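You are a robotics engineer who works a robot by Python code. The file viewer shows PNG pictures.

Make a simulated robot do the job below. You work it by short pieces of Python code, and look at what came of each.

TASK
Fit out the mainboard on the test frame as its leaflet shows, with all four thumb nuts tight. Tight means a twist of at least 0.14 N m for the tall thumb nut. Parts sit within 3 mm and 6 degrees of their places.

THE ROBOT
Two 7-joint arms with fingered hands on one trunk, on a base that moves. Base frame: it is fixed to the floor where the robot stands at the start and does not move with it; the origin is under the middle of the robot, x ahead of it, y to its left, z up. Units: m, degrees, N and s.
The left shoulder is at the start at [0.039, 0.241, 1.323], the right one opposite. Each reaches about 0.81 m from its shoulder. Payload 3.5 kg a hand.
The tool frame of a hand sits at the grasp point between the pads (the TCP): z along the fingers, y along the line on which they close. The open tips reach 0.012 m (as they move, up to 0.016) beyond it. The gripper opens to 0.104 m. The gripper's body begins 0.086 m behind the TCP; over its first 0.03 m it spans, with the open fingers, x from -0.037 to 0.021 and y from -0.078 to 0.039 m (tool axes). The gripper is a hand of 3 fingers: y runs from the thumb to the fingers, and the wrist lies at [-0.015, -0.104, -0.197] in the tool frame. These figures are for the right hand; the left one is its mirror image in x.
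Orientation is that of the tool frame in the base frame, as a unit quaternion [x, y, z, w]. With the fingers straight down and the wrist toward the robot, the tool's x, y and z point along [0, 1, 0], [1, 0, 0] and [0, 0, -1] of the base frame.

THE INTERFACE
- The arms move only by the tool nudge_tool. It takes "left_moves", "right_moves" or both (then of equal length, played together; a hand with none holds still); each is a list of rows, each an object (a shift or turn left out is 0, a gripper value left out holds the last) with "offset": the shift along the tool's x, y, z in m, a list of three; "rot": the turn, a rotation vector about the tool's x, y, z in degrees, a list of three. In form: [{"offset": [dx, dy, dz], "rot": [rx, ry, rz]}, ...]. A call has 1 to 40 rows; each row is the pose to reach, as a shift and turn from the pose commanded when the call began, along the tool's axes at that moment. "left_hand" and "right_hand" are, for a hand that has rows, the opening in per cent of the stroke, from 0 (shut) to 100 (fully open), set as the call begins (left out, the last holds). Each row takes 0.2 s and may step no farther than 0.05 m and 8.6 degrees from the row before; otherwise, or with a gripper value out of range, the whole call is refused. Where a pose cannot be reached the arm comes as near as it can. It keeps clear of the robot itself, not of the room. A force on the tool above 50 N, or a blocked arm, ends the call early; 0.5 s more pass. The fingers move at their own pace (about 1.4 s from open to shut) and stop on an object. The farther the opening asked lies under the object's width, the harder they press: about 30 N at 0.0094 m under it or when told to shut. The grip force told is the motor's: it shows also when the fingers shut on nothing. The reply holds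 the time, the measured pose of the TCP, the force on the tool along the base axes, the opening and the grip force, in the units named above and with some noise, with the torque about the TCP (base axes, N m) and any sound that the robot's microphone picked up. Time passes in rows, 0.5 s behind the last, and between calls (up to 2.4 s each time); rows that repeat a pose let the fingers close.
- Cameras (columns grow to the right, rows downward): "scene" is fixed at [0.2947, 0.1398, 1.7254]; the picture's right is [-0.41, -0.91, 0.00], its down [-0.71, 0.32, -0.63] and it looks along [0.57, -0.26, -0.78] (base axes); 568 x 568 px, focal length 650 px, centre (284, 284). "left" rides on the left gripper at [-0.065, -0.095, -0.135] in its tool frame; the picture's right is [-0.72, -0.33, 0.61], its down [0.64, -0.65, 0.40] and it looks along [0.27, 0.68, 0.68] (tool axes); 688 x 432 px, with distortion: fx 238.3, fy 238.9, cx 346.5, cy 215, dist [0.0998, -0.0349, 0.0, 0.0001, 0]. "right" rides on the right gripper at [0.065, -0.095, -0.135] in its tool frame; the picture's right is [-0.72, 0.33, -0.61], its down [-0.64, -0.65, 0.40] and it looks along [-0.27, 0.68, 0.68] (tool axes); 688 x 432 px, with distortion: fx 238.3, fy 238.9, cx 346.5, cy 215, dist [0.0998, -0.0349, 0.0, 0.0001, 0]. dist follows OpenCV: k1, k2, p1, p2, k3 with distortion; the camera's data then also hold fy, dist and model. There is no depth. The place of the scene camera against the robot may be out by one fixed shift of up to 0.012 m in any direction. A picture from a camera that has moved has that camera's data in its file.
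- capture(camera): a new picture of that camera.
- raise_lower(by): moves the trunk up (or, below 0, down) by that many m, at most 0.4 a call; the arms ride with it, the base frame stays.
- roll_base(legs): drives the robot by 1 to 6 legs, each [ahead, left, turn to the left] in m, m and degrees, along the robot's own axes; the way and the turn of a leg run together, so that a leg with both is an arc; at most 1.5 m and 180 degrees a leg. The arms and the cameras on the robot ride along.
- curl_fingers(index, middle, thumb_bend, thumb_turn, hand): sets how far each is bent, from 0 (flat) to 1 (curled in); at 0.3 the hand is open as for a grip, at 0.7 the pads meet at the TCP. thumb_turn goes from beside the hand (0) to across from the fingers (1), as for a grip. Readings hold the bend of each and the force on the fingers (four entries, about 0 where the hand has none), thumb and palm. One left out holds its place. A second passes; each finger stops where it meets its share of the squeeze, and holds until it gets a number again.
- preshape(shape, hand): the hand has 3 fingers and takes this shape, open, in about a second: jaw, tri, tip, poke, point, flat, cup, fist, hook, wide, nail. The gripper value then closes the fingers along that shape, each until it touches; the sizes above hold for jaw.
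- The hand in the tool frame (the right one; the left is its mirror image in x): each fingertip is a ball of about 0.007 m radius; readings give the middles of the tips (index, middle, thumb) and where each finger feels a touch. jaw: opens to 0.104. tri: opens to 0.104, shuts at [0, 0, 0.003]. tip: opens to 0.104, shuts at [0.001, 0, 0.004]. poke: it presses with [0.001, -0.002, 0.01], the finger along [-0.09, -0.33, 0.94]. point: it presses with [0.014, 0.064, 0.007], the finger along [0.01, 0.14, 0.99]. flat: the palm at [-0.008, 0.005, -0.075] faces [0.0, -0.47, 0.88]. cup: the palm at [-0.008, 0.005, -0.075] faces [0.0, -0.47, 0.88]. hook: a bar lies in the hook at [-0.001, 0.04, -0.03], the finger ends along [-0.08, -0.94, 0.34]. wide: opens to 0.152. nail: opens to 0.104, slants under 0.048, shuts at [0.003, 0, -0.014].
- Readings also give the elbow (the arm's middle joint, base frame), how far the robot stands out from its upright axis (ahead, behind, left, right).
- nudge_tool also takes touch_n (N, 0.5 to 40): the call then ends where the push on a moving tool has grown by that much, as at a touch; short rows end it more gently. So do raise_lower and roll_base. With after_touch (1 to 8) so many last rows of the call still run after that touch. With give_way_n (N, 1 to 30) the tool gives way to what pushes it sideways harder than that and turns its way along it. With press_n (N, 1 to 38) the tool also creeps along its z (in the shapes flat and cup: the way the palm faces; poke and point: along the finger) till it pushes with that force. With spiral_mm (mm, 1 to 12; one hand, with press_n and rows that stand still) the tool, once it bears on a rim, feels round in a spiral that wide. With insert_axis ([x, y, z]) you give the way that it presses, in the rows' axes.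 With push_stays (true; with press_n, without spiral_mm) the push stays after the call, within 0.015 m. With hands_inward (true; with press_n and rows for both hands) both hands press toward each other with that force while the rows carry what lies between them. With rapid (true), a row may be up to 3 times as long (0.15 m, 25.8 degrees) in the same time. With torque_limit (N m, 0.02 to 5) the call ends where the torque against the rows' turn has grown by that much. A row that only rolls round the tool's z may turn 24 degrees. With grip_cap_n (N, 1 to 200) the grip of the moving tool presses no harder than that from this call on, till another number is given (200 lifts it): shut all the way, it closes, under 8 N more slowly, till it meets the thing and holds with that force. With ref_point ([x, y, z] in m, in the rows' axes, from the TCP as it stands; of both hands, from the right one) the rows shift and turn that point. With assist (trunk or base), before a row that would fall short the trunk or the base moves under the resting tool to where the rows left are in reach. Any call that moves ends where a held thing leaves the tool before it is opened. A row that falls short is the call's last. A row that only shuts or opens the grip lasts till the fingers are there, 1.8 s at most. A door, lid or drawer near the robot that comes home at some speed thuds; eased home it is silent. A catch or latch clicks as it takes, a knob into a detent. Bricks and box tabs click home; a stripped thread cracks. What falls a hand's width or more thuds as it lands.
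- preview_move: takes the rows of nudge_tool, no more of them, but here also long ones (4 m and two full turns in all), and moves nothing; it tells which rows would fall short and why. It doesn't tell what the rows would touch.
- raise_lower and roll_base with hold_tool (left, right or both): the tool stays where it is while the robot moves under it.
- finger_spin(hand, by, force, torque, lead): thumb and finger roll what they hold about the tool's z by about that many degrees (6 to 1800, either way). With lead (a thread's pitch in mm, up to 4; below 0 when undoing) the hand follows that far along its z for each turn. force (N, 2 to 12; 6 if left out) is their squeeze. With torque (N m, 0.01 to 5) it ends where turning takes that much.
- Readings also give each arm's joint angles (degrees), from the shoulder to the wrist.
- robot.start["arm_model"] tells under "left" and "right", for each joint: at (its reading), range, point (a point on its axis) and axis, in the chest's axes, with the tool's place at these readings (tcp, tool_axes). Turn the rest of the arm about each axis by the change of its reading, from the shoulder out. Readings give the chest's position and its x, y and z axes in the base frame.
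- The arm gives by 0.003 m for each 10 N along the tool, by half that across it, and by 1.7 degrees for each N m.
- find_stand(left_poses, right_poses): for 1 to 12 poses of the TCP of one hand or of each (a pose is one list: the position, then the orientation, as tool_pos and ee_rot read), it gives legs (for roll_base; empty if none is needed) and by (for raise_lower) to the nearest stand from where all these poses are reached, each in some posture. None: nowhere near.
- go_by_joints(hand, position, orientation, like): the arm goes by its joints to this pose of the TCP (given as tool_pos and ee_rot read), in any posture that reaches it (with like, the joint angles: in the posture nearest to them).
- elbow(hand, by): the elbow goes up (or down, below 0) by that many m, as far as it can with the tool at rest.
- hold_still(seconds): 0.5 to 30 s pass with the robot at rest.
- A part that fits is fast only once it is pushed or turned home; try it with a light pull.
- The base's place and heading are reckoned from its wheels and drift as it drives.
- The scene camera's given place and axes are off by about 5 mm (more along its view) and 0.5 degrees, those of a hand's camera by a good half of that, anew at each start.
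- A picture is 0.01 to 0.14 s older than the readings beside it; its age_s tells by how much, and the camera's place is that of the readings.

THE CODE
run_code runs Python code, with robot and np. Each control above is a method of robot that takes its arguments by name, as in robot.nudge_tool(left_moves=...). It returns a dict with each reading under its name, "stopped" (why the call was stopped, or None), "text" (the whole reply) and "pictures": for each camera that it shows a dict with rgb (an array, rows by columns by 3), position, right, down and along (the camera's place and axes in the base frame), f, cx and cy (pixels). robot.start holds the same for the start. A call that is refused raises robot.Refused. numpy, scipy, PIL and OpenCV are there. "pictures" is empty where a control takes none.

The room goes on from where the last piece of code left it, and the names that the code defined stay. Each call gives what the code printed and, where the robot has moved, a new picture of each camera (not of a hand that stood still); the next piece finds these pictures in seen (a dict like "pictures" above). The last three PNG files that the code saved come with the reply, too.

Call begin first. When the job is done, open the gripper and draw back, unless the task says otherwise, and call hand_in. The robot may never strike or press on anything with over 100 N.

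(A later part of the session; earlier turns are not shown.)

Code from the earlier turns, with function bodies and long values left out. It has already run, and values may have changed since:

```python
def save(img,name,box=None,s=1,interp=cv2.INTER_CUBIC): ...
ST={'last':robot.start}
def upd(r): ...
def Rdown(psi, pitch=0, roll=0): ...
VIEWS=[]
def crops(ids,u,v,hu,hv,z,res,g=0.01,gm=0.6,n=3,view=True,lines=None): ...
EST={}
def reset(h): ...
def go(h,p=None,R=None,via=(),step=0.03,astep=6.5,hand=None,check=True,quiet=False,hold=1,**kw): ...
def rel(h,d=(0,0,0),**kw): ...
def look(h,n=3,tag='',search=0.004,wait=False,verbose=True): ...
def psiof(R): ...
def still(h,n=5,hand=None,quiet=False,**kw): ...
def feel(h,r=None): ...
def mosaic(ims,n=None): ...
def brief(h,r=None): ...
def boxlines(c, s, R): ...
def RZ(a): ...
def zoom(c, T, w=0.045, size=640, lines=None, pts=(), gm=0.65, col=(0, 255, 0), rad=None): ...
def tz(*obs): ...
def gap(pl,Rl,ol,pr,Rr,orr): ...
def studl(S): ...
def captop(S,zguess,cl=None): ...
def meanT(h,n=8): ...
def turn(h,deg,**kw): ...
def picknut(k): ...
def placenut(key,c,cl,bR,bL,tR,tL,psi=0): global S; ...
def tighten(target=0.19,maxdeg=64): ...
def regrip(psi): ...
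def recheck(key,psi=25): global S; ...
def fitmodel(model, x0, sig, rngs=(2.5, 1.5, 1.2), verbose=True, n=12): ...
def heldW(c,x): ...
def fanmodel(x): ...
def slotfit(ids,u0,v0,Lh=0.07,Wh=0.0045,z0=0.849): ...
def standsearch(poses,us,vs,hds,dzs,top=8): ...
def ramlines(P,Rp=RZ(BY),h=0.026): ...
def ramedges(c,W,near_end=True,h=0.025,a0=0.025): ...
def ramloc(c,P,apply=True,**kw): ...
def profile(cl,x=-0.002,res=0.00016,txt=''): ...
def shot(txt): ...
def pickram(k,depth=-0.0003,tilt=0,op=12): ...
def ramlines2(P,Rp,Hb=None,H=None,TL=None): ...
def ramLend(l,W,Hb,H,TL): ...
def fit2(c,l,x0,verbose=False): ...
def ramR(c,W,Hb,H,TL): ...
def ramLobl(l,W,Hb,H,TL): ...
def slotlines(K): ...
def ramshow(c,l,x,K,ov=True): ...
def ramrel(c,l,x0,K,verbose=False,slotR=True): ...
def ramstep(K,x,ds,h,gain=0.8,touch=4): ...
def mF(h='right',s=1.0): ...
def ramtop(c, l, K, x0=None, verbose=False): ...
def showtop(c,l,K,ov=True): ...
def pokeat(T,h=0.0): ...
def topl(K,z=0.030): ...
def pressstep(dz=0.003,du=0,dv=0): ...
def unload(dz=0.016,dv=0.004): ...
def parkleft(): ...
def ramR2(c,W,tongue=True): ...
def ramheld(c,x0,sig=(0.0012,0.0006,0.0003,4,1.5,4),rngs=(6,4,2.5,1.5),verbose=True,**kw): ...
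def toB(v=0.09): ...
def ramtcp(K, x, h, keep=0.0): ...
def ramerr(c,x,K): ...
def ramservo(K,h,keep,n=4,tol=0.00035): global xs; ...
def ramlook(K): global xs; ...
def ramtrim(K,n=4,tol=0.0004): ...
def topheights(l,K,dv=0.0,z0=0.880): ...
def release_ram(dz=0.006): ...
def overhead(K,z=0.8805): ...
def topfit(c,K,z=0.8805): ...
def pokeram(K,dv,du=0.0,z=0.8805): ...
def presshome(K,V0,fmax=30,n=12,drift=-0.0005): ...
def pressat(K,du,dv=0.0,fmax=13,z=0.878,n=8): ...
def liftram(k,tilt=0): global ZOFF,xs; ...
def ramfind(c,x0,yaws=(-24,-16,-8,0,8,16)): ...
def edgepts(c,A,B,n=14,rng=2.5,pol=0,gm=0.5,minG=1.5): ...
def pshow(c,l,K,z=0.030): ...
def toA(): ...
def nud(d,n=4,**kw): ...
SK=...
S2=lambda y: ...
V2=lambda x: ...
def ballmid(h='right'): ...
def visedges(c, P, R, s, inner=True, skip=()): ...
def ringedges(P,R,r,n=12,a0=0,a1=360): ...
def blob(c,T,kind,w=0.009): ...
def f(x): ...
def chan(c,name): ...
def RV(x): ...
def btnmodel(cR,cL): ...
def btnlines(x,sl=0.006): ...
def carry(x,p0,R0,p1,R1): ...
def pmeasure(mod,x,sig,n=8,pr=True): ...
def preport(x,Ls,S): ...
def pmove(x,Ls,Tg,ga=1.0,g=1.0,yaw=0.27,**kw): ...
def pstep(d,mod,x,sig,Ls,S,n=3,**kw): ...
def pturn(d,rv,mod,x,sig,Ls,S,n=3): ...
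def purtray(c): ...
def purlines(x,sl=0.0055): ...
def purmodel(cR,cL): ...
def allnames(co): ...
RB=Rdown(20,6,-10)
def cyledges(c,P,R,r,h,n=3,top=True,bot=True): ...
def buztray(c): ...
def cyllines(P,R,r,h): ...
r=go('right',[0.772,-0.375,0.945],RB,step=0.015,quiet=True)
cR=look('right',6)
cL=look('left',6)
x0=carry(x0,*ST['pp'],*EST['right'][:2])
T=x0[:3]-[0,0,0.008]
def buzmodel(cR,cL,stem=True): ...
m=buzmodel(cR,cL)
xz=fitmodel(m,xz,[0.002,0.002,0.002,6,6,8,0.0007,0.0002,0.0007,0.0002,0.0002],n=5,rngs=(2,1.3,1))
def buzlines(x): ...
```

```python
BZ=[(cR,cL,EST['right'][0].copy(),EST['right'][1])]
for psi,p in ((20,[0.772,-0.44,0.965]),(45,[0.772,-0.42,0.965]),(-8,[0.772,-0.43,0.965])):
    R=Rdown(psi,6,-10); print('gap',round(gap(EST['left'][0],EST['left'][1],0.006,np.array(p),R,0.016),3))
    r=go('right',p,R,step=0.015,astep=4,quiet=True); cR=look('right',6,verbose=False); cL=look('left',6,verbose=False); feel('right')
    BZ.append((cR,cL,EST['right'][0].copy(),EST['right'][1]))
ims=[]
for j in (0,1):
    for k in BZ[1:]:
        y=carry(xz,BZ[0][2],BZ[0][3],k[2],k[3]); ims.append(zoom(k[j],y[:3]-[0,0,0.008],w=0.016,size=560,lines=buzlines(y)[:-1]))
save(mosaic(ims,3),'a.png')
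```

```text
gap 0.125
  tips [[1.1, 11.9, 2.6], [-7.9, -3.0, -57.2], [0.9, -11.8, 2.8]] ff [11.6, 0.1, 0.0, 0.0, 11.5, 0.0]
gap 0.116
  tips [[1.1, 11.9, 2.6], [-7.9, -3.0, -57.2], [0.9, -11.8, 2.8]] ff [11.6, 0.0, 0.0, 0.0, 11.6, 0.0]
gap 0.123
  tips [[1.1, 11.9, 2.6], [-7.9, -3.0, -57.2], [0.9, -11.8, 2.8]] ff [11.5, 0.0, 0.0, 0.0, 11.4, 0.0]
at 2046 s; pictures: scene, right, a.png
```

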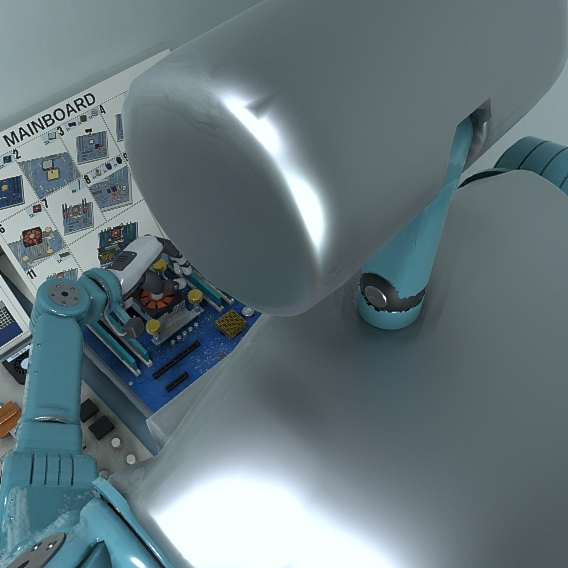

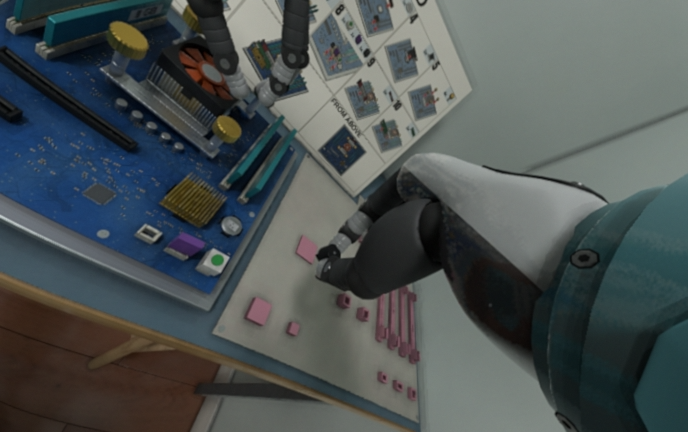

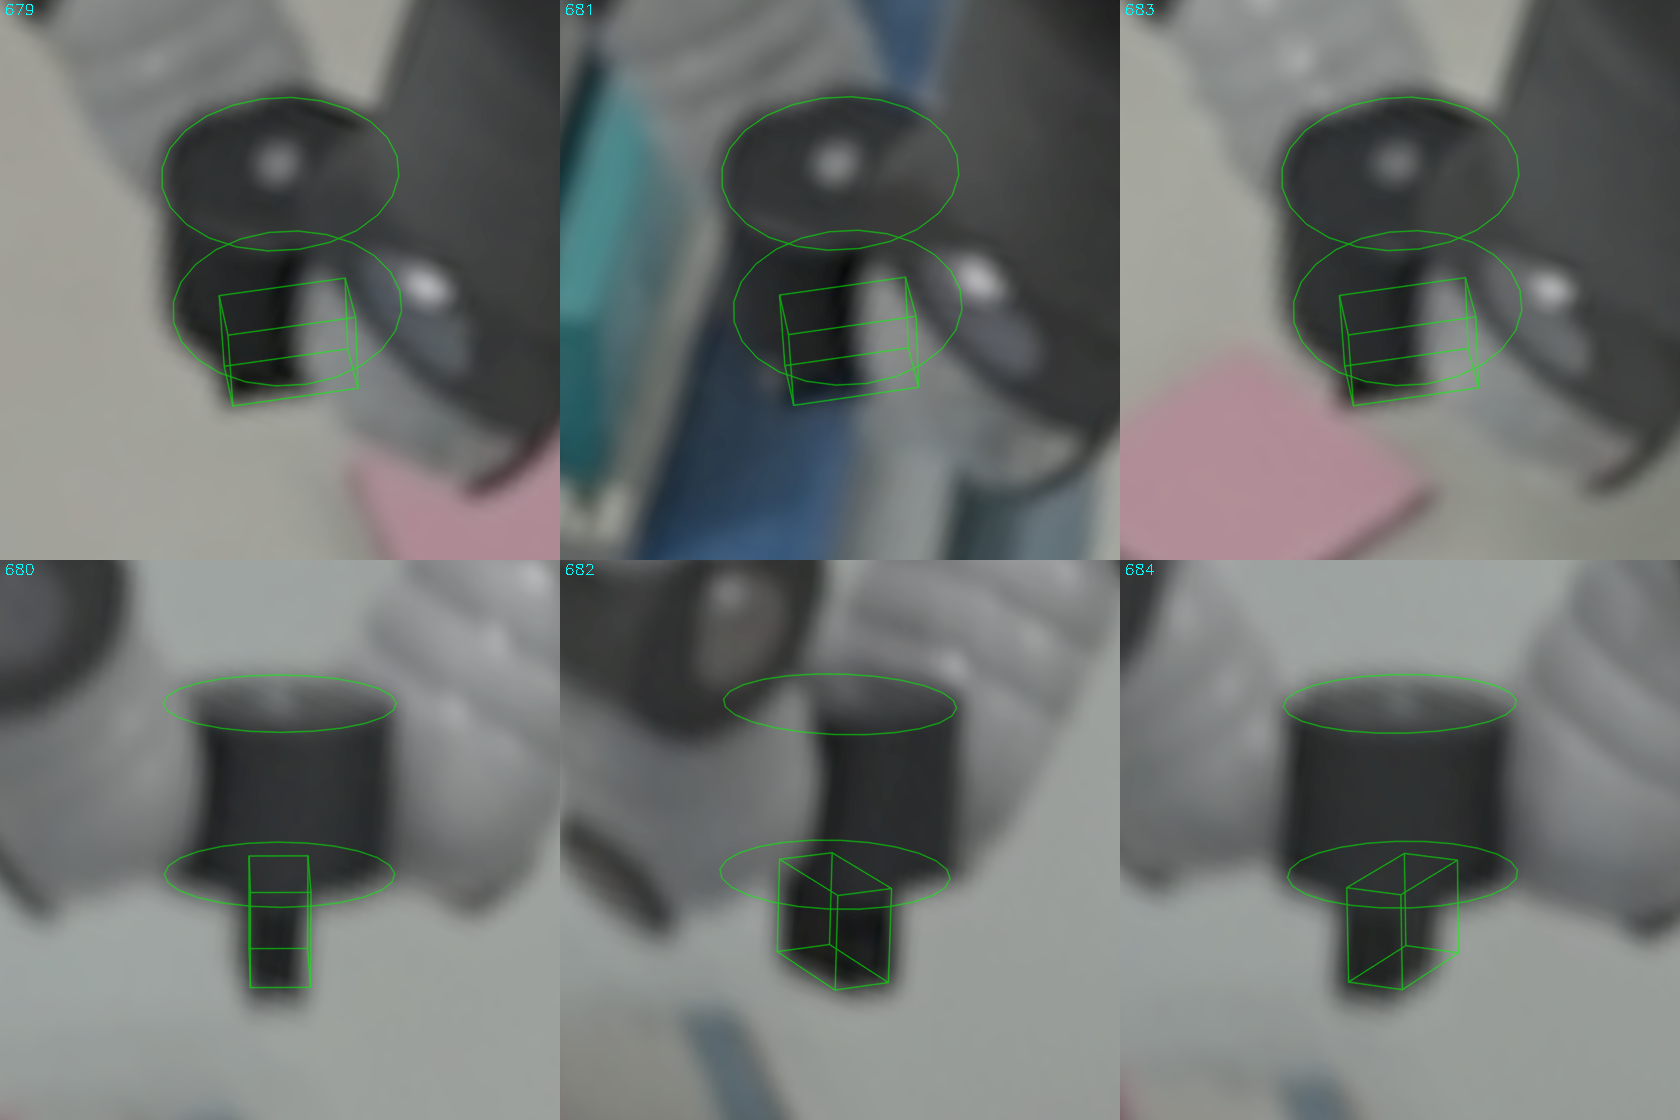

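```python
def buzall(x):
    E=[]
    for k,(cR,cL,p,R_) in enumerate(BZ):
        y=carry(x,BZ[0][2],BZ[0][3],p,R_); P=y[:3]; R=RV(y); h,r,sl,st,sw=x[6:11]; V=lambda *k: P+R.apply(k); I=lambda *k:('dark',R.apply(np.array(k,float)))
        uL=[['side+1','top1','top2','top3','top0','bot1','bot4','bot5'],['side+1','bot1','bot4','bot5','top2','top3'],['side+1','bot4','bot5'],['side+1','side-1','bot0','bot1','bot4','bot5','top2','top3']][k]
        uR=['side-1','top3','top4','top5','bot0','bot1'] if k in(1,3) else ['top4','top5']
        for c,u in ((cL,uL),(cR,uR)):
            for nm,A,B,In in cyledges(c,P,R,r,h):
                if nm in u: E.append((c,A,B,('dark',In)))
        a,b=st/2,sw/2; z1=-h-sl
        if k>0:
            for nm,A,B in visedges(cL,V(0,0,-h-0.0025),R,(st,sw,sl-0.0025),inner=False):
                if nm[0]=='x': E.append((cL,A,B,('dark',(V(0,0,-h-0.004)-(A+B)/2)/0.002)))
                if nm[:2]=='z1': E.append((cL,A,B,I(0,0,1)))
        else: E.append((cL,V(a*0.6,b,z1),V(-a*0.6,b,z1),I(0,0,1)))
        if k in (1,3): E.append((cR,V(-a,b-0.0006,z1),V(-a,b-0.0035,z1),I(0,0,1)))
    return E
y0=xz.copy(); y0[8]=0.0063; y0[5]=-5
xz=fitmodel(buzall,y0,[0.002,0.002,0.002,6,6,8,0.0007,0.0003,0.0007,0.0004,0.0005],n=5,rngs=(2,1.5,1,1),verbose=False); print(np.round(xz[:3]*1e3,1),np.round(xz[3:6],1),np.round(xz[6:]*1e3,1))
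ims=[]
for j in (0,1):
    for k in BZ:
        y=carry(xz,BZ[0][2],BZ[0][3],k[2],k[3]); ims.append(zoom(k[j],y[:3]-[0,0,0.008],w=0.014,size=450,lines=buzlines(y)[:-1]))
save(mosaic(ims,4),'a.png')
```

```text
[ 770.4 -371.2  946.3] [ 0.2 -2.2 -3.2] [10.3  6.5  6.3  3.2  7.9]
at 2046 s; pictures: a.png
```

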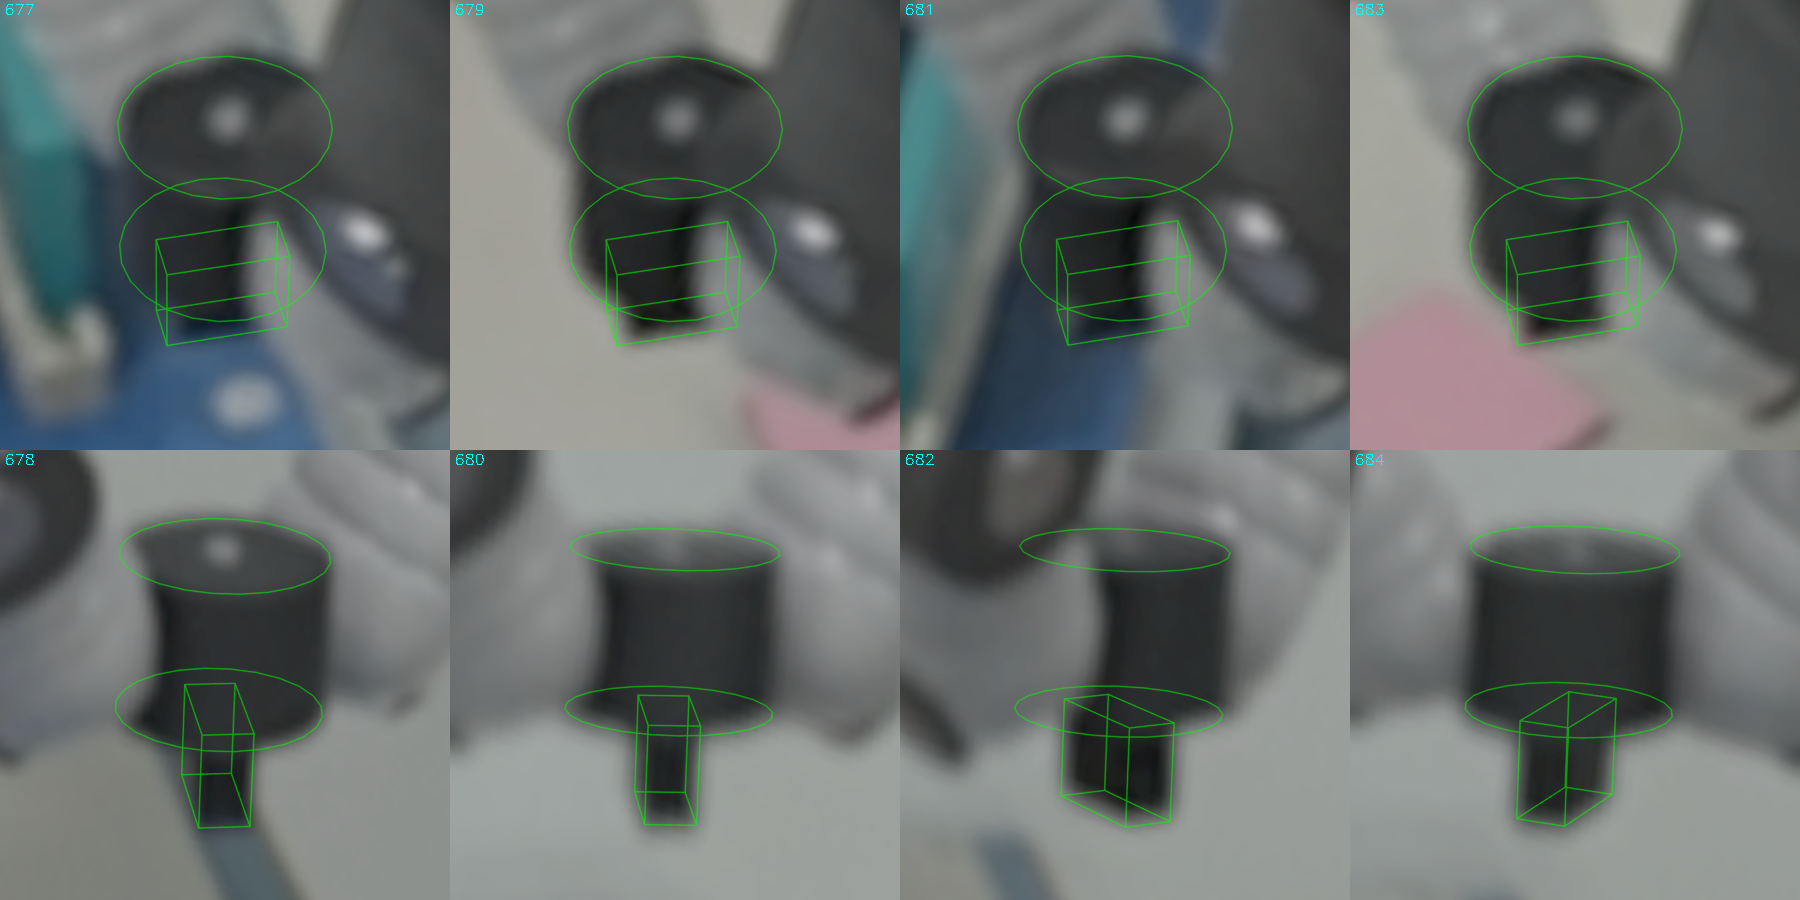

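```python
xz=carry(xz,BZ[0][2],BZ[0][3],*EST['right'][:2]); ST['pp']=(EST['right'][0].copy(),EST['right'][1]); LBUZ=xz[6]+xz[8]
def tcpfor(x,Ls,Tg,yaw=0.27):
    p0,R0,_=EST['right']; dR=RZ(yaw)*RV(x).inv(); tip=x[:3]+RV(x).apply([0,0,-Ls]); return np.array(Tg)+dR.apply(p0-tip),dR*R0
p,R=tcpfor(xz,LBUZ,SK['buz']+[0,0,0.035]); print(p,psiof(R),gap(EST['left'][0],EST['left'][1],0.006,p,R,0.016))
r=go('right',p,R,step=0.015,astep=4,quiet=True); c=look('right',4,verbose=False)
xz=carry(xz,*ST['pp'],*EST['right'][:2]); ST['pp']=(EST['right'][0].copy(),EST['right'][1])
ST['useL']=['side+1','top1','top2','top3','top0','bot4','bot5']; ST['useR']=['top3','top4','top5']
def buz2(cR,cL): return buzmodel(cR,cL,False)
SGZ=[0.0015,0.0015,0.0015,1,1,0.01,1e-5,1e-5,1e-5,1e-5,1e-5]
r=pmove(xz,LBUZ,SK['buz']+[0,0,0.008],touch_n=4); y=xz; xz=pmeasure(buz2,xz,SGZ,n=5); preport(xz,LBUZ,SK['buz']); feel('right')
save(mosaic([zoom(c,SK['buz']+[0,0,0.012],w=0.03,size=750,lines=buzlines(xz)) for c in ST['cRL']],2),'a.png')
```

```text
[ 0.7727 -0.3402  0.9005] 23.228932343448893 0.06512110835616156
top [ 772.5 -335.5  874.4] rot [0.7 1.1 0. ] stem end - mouth [0.2 0.9 7.9] tcp [ 773.5 -339.5  873.1]
  tips [[1.1, 11.9, 2.6], [-7.9, -3.0, -57.2], [0.6, -10.2, 3.9]] ff [11.5, 0.1, 0.0, 0.1, 11.5, 0.0]
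at 2050 s; pictures: scene, right, a.png
```

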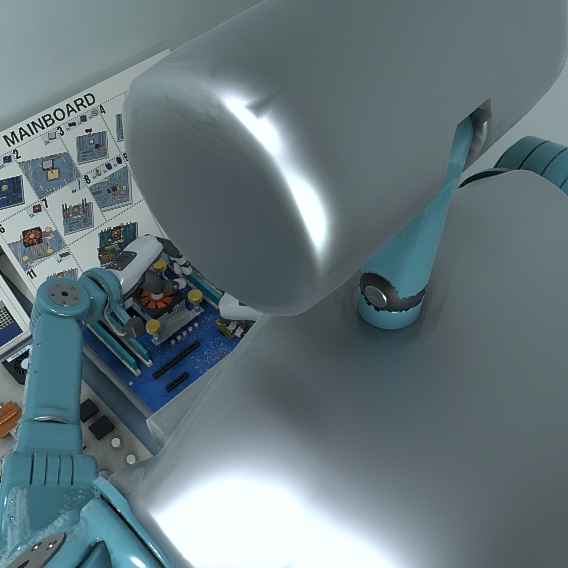

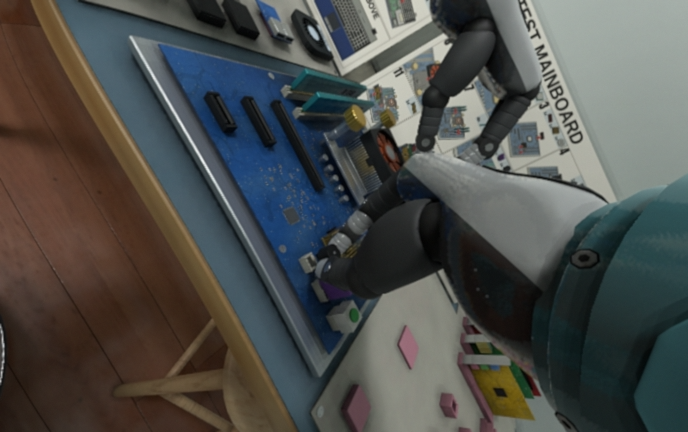

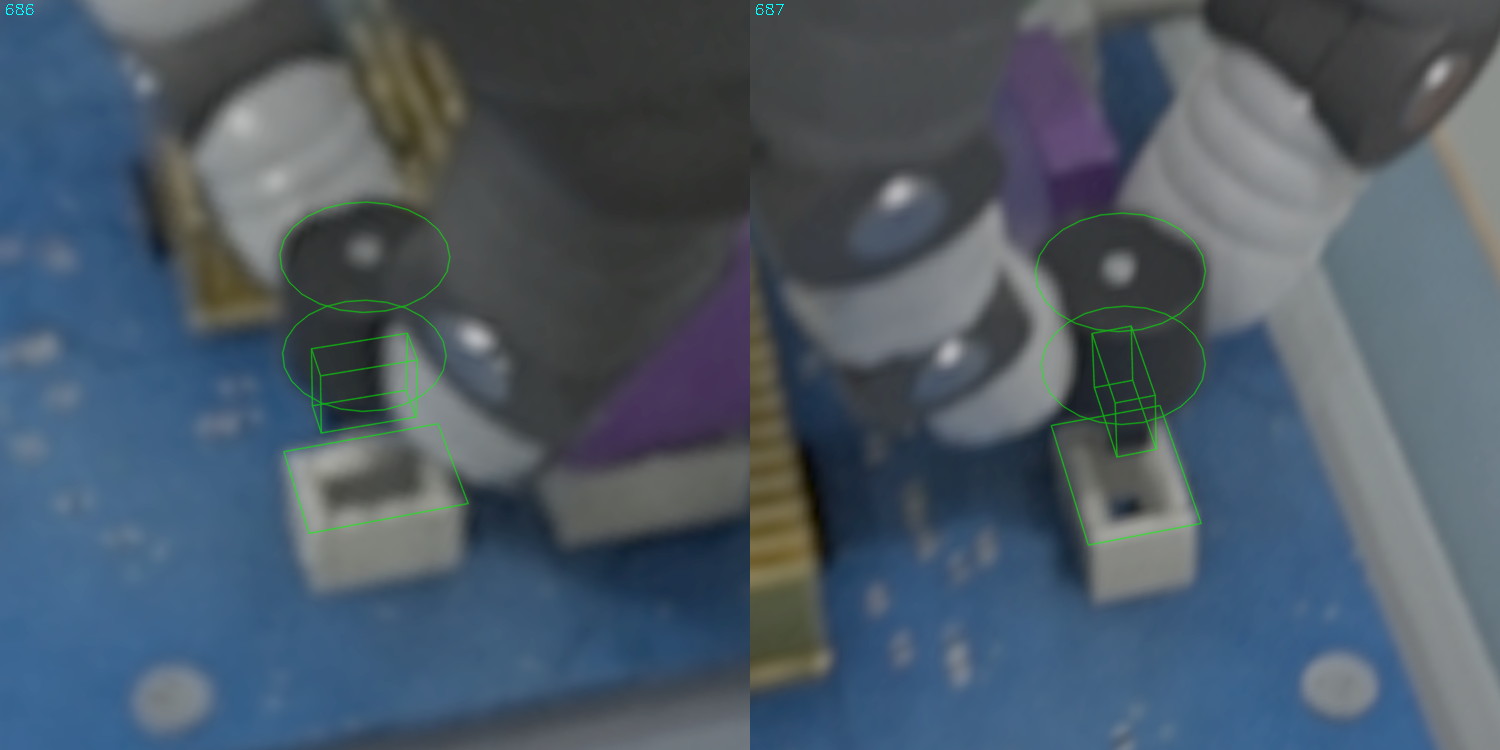

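```python
xz[3:5]=[0.3,0.4]; SGZ[3]=SGZ[4]=0.3
for hh in (0.004,0.0018):
    r=pmove(xz,LBUZ,SK['buz']+[0,0,hh],ga=0.5,touch_n=4); xz=pmeasure(buz2,xz,SGZ,n=5); preport(xz,LBUZ,SK['buz'])
ST['F0']=mF(s=0.5); F=np.zeros(3); print(ST['F0']); feel('right')
for k in range(5):
    e=xz[:3]+RV(xz).apply([0,0,-LBUZ])-SK['buz']
    xz,F,r=pstep([np.clip(-0.6*e[0],-0.0004,0.0004),np.clip(-0.6*e[1],-0.0005,0.0005),-0.0018],buz2,xz,SGZ,LBUZ,SK['buz'],)
    if F[2]>4 or r.get('heard'): break
feel('right')
save(mosaic([zoom(c,SK['buz']+[0,0,0.008],w=0.025,size=750,lines=buzlines(xz)) for c in ST['cRL']],2),'a.png')
```

```text
top [ 771.2 -337.   870.3] rot [-0.   0.3  0.5] stem end - mouth [-0.9 -0.8  3.7] tcp [ 772.2 -341.   869. ]
top [ 772.3 -336.1  868.7] rot [-0.   0.2  0.5] stem end - mouth [0.3 0.1 2.1] tcp [ 773.5 -340.1  867.2]
[-0.009  0.323  0.1  ]
  tips [[1.1, 11.9, 2.6], [-7.9, -3.0, -57.2], [0.6, -10.2, 3.9]] ff [11.5, 0.0, 0.0, 0.1, 11.5, 0.0]
F [-0.5 -0.5  0.6] None None top [ 771.9 -335.8  867.2] rot [0.  0.4 0.5] stem end - mouth [-0.3  0.4  0.6] tcp [ 773.1 -339.8  865.6]
F [-0.1 -0.5  2.6] None None top [ 771.8 -335.9  866. ] rot [0.2 0.7 0.5] stem end - mouth [-0.4  0.3 -0.6] tcp [ 772.9 -339.8  864.1]
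F [ 0.5 -0.4  3.5] None None top [ 771.9 -336.7  865.6] rot [0.7 1.  0.5] stem end - mouth [-0.4 -0.3 -1. ] tcp [ 773.2 -340.5  863.2]
F [-2.3 -2.1  5.7] None None top [ 772.5 -337.3  864.7] rot [1.  1.1 0.5] stem end - mouth [ 0.2 -0.8 -1.9] tcp [ 773.6 -340.6  862.1]
  tips [[1.1, 11.9, 2.6], [-7.9, -3.0, -57.2], [1.0, -10.3, 3.4]] ff [11.7, 0.0, 0.0, 0.1, 13.6, 0.0]
at 2058 s; pictures: scene, right, a.png
```

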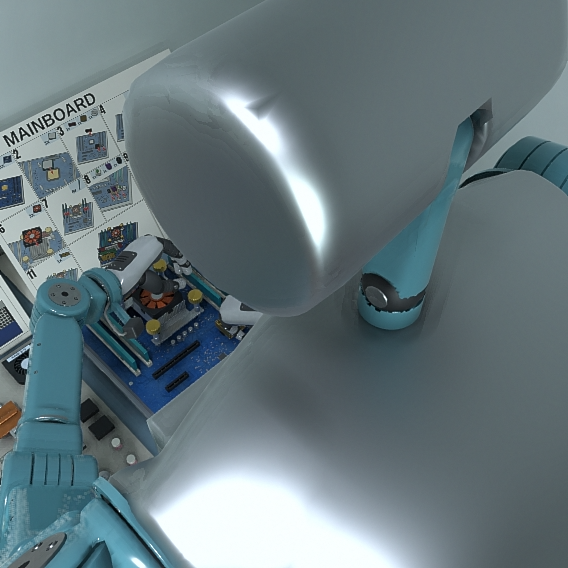

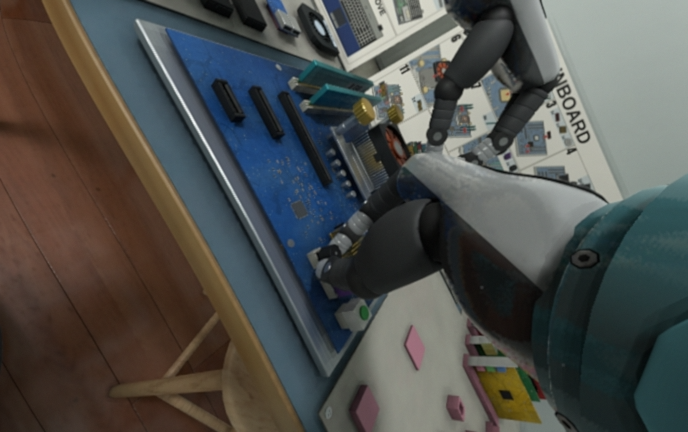

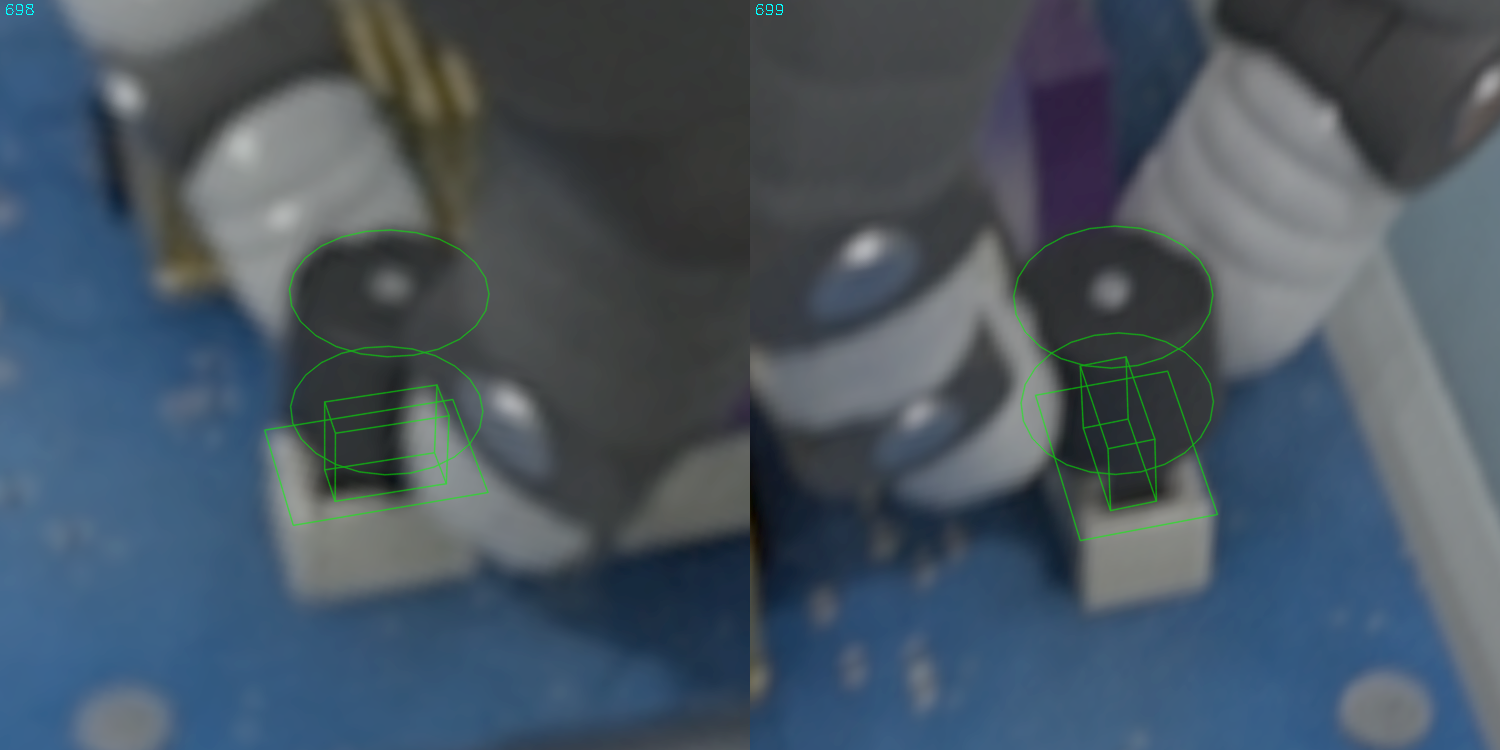

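```python
SGZ[3]=SGZ[4]=1.0
for k in range(5):
    xz,F,r=pstep([np.clip(0.0002*F[0],-0.0005,0.0005),np.clip(-0.3*(xz[1]-SK['buz'][1])+0.0001*F[1],-0.0005,0.0005),-0.0012],buz2,xz,SGZ,LBUZ,SK['buz'])
    if F[2]>9.5 or r.get('heard'): break
feel('right')
save(mosaic([zoom(c,SK['buz']+[0,0,0.008],w=0.025,size=750,lines=buzlines(xz)) for c in ST['cRL']],2),'a.png')
```

```text
F [-1.2 -1.3  5.9] None None top [ 772.7 -337.5  864.4] rot [4.  3.4 0.5] stem end - mouth [-0.3 -0.2 -2.1] tcp [ 773.6 -340.7  861.6]
F [-0.9 -1.   6.9] None None top [ 772.9 -337.7  863.8] rot [5.4 4.8 0.5] stem end - mouth [-0.4  0.1 -2.7] tcp [ 773.7 -340.5  860.6]
F [ 0.1 -1.5  8.6] None None top [ 772.5 -337.4  863.4] rot [5.6 3.5 0.5] stem end - mouth [-0.5  0.4 -3.1] tcp [ 773.3 -340.1  860.2]
F [-0.8 -1.9  6.4] snap None top [ 772.  -336.5  860.7] rot [3.3 1.9 0.5] stem end - mouth [-0.6  0.7 -5.9] tcp [ 773.2 -340.1  857.8]
  tips [[1.1, 11.9, 2.6], [-7.9, -3.0, -57.2], [0.5, -10.1, 3.5]] ff [12.2, 0.0, 0.1, 0.1, 13.5, 0.1]
at 2064 s; pictures: scene, right, a.png
```

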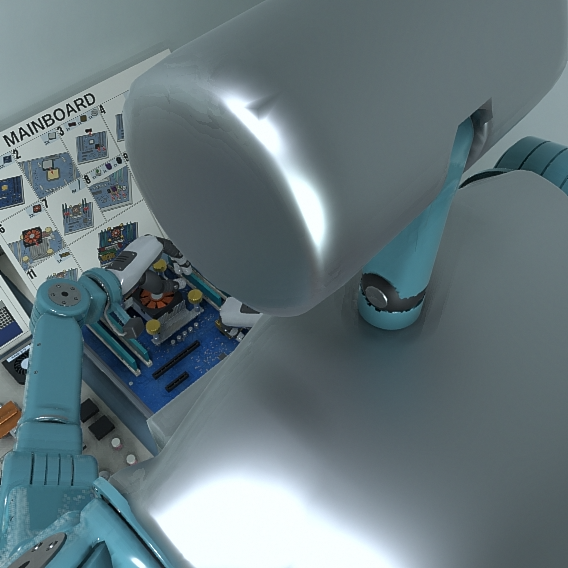

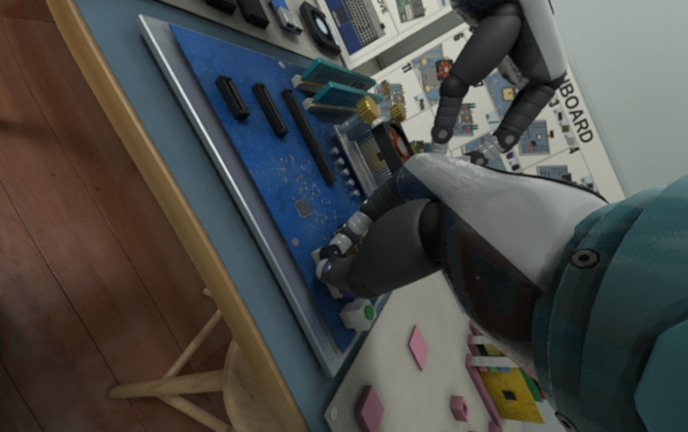

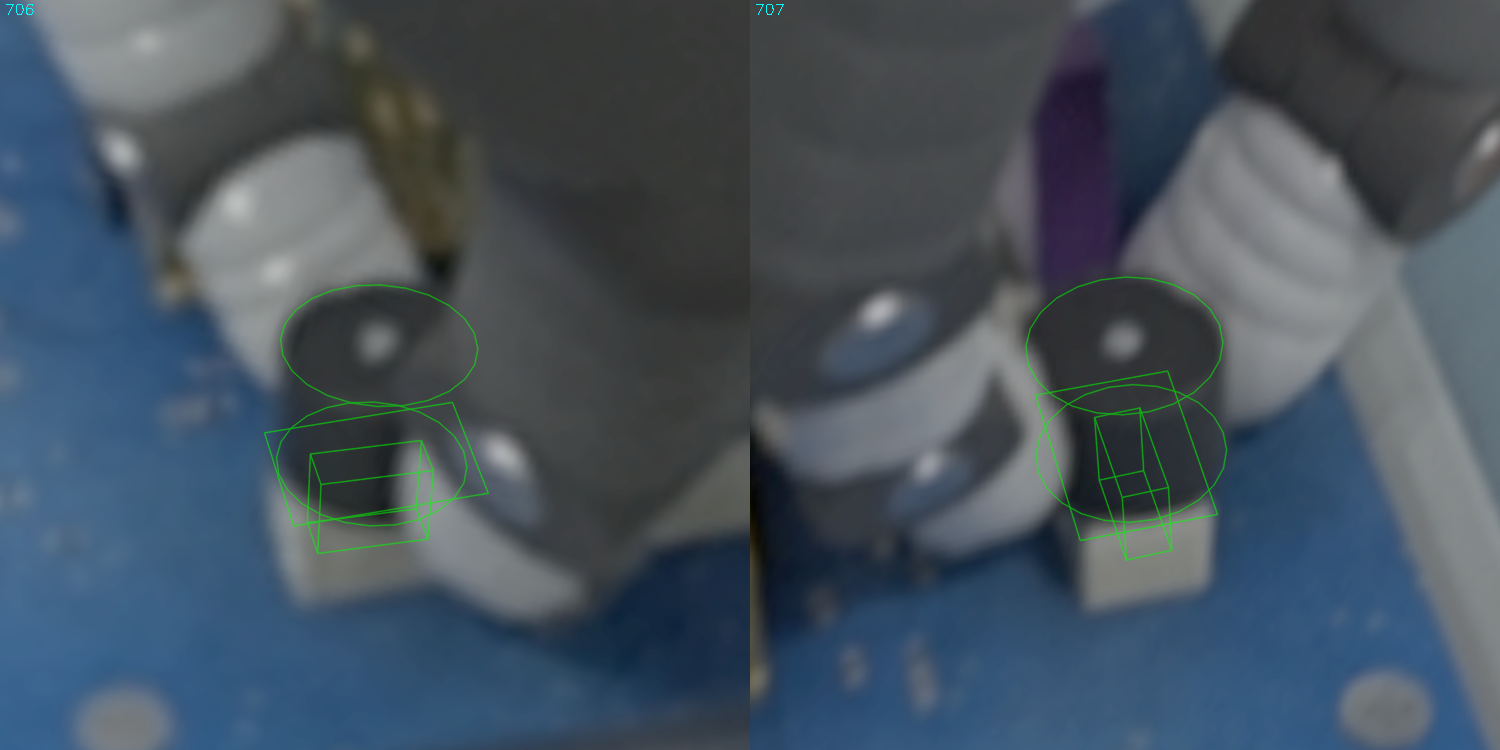

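```python
for k in range(6):
    xz,F,r=pstep([np.clip(0.0002*F[0],-0.0004,0.0004),np.clip(0.0002*F[1],-0.0004,0.0004),0.0014],buz2,xz,SGZ,LBUZ,SK['buz'])
    if F[2]<-1.0: break
feel('right')
if xz[2]<0.8618:
    xz,F,r=pturn([0,0,-0.0004],[0,0,-1.5],buz2,xz,SGZ,LBUZ,SK['buz']); feel('right'); cb=ST['cRL']
    r=still('right',6,hand=16); cR=look('right',4,verbose=False); cL=look('left',4,verbose=False)
    save(mosaic([zoom(c,SK['buz']+[0,0,0.008],w=0.03,size=700) for c in (cb[0],cb[1],cR,cL)],2),'a.png')
```

```text
F [-1.  -1.3  5.1] None None top [ 772.  -336.5  860.6] rot [3.  1.7 0.5] stem end - mouth [-0.5  0.6 -6. ] tcp [ 773.1 -340.3  858.1]
F [ 0.1 -0.8  2.4] None None top [ 771.8 -336.4  860.6] rot [2.2 0.7 0.5] stem end - mouth [-0.4  0.5 -6. ] tcp [ 773.  -340.3  858.4]
F [ 0.5  0.5 -0.3] None None top [ 771.7 -336.3  860.4] rot [ 1.3 -0.4  0. ] stem end - mouth [-0.2  0.3 -6.1] tcp [ 772.8 -340.4  858.9]
F [-0.4  0.2 -4.7] None None top [ 771.7 -336.   860.6] rot [0.2 0.2 0. ] stem end - mouth [-0.4  0.2 -6. ] tcp [ 772.8 -340.2  859.6]
  tips [[1.1, 11.9, 2.6], [-7.9, -3.0, -57.2], [0.5, -10.1, 3.5]] ff [11.0, 0.0, 0.1, 0.0, 11.0, 0.1]
F [-0.2  0.4 -3.2] None None top [ 771.7 -335.8  860.5] rot [-1.   0.5 -1.2] stem end - mouth [-0.5  0.1 -6. ] tcp [ 772.8 -340.   859.4]
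  tips [[1.1, 11.9, 2.6], [-7.9, -3.0, -57.2], [0.5, -10.1, 3.5]] ff [11.3, 0.1, 0.0, 0.1, 11.2, 0.1]
r p=[ 771.2 -339.3  860.2] psi=21.9 z=[ 0.123 -0.133] F=[ 1.4  0.1 -1.1] T=[-0.04  0.04 -0.01] op=14.0 gf=0.1 elb=[ 0.41 -0.5   1.03] q=[-9, 17, -25, 118, -5, -59, 8] {'right_touch': [[0.0029, 0.0071, 0.0028], None, None]} meanF=[ 0.3 -0.1 -0.6]
  tips [[0.7, 12.4, 3.0], [-7.9, -3.0, -57.2], [0.1, -13.3, 2.9]] ff [1.1, 0.0, 0.1, 0.0, 0.2, 0.0]
at 2073 s; pictures: scene, right, a.png
```

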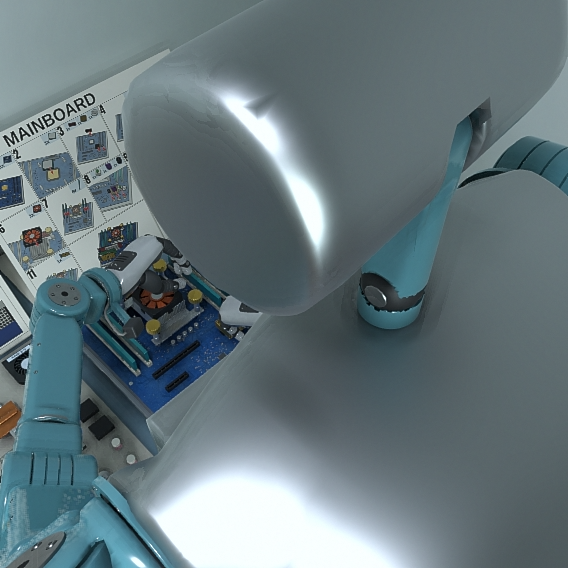

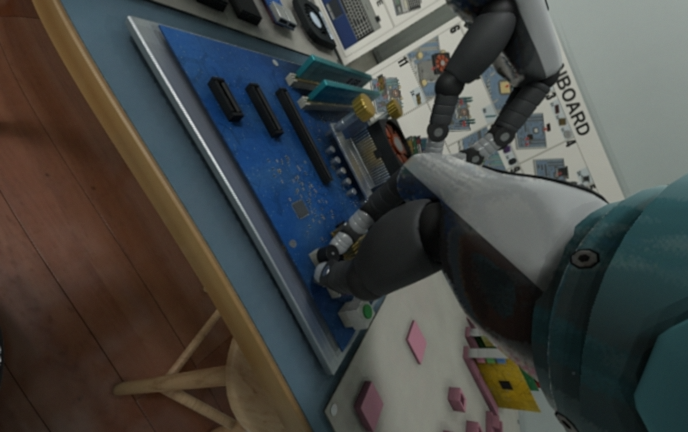

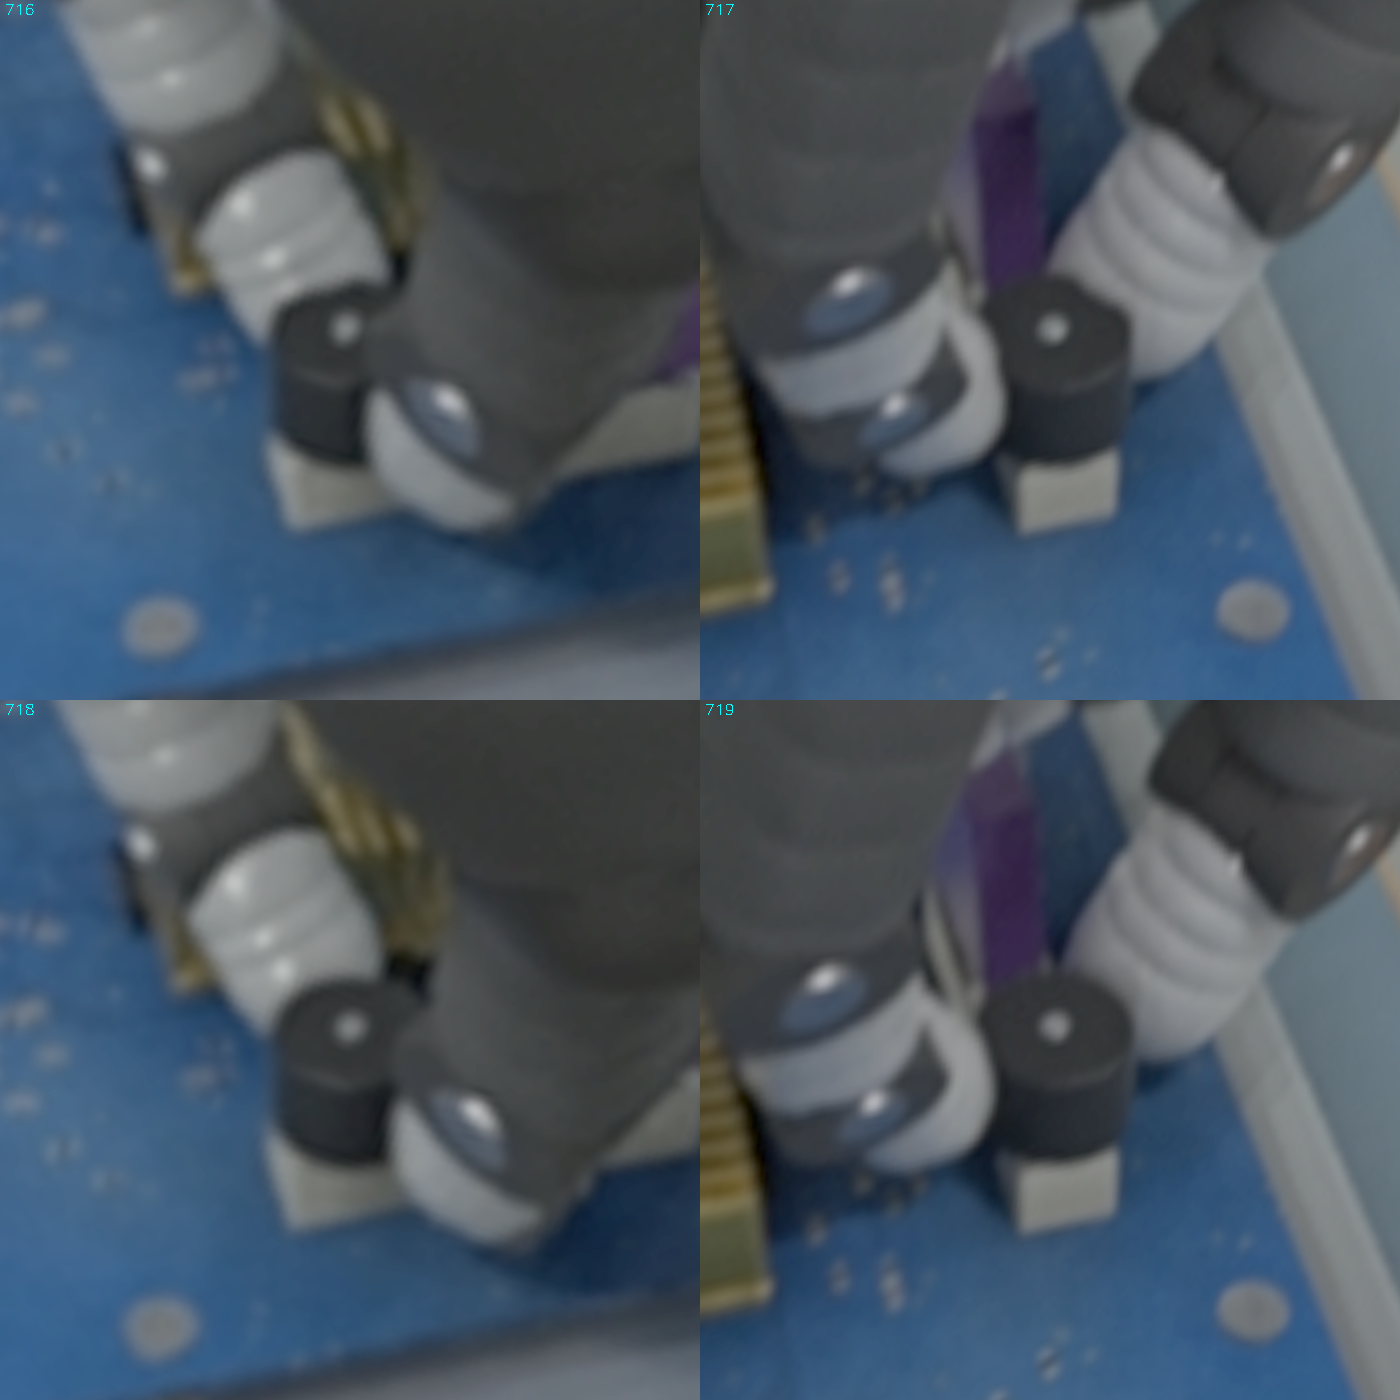

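```python
r=still('right',4,hand=20); r=rel('right',(0.0005,0.0003,0.032),step=0.004,touch_n=4); cR=look('right',4,verbose=False); cL=look('left',4,verbose=False)
save(mosaic([zoom(c,SK['pur']+[0,0,0.008],w=0.045,size=750) for c in (cR,cL)],2),'a.png')
```

```text
r p=[ 771.  -339.3  860.4] psi=21.9 z=[ 0.123 -0.133] F=[ 0.6 -0.  -0.9] T=[ 0.01 -0.03 -0.01] op=20.0 gf=0.1 elb=[ 0.41 -0.5   1.03] q=[-9, 17, -25, 118, -5, -60, 8] meanF=[ 0.2 -0.  -0. ]
  tips [[0.0, 16.1, 4.5], [-9.2, -4.0, -48.4], [-0.4, -18.5, 2.9]] ff [0.0, 0.0, 0.0, 0.0, 0.1, 0.0]
r p=[ 771.  -339.   893.8] psi=21.9 z=[ 0.123 -0.133] F=[-0.   0.2  0.6] T=[0.04 0.   0.03] op=19.7 gf=0.1 elb=[ 0.41 -0.51  1.03] q=[-8, 17, -24, 124, -3, -66, 7]
at 2077 s; pictures: scene, right, a.png
```

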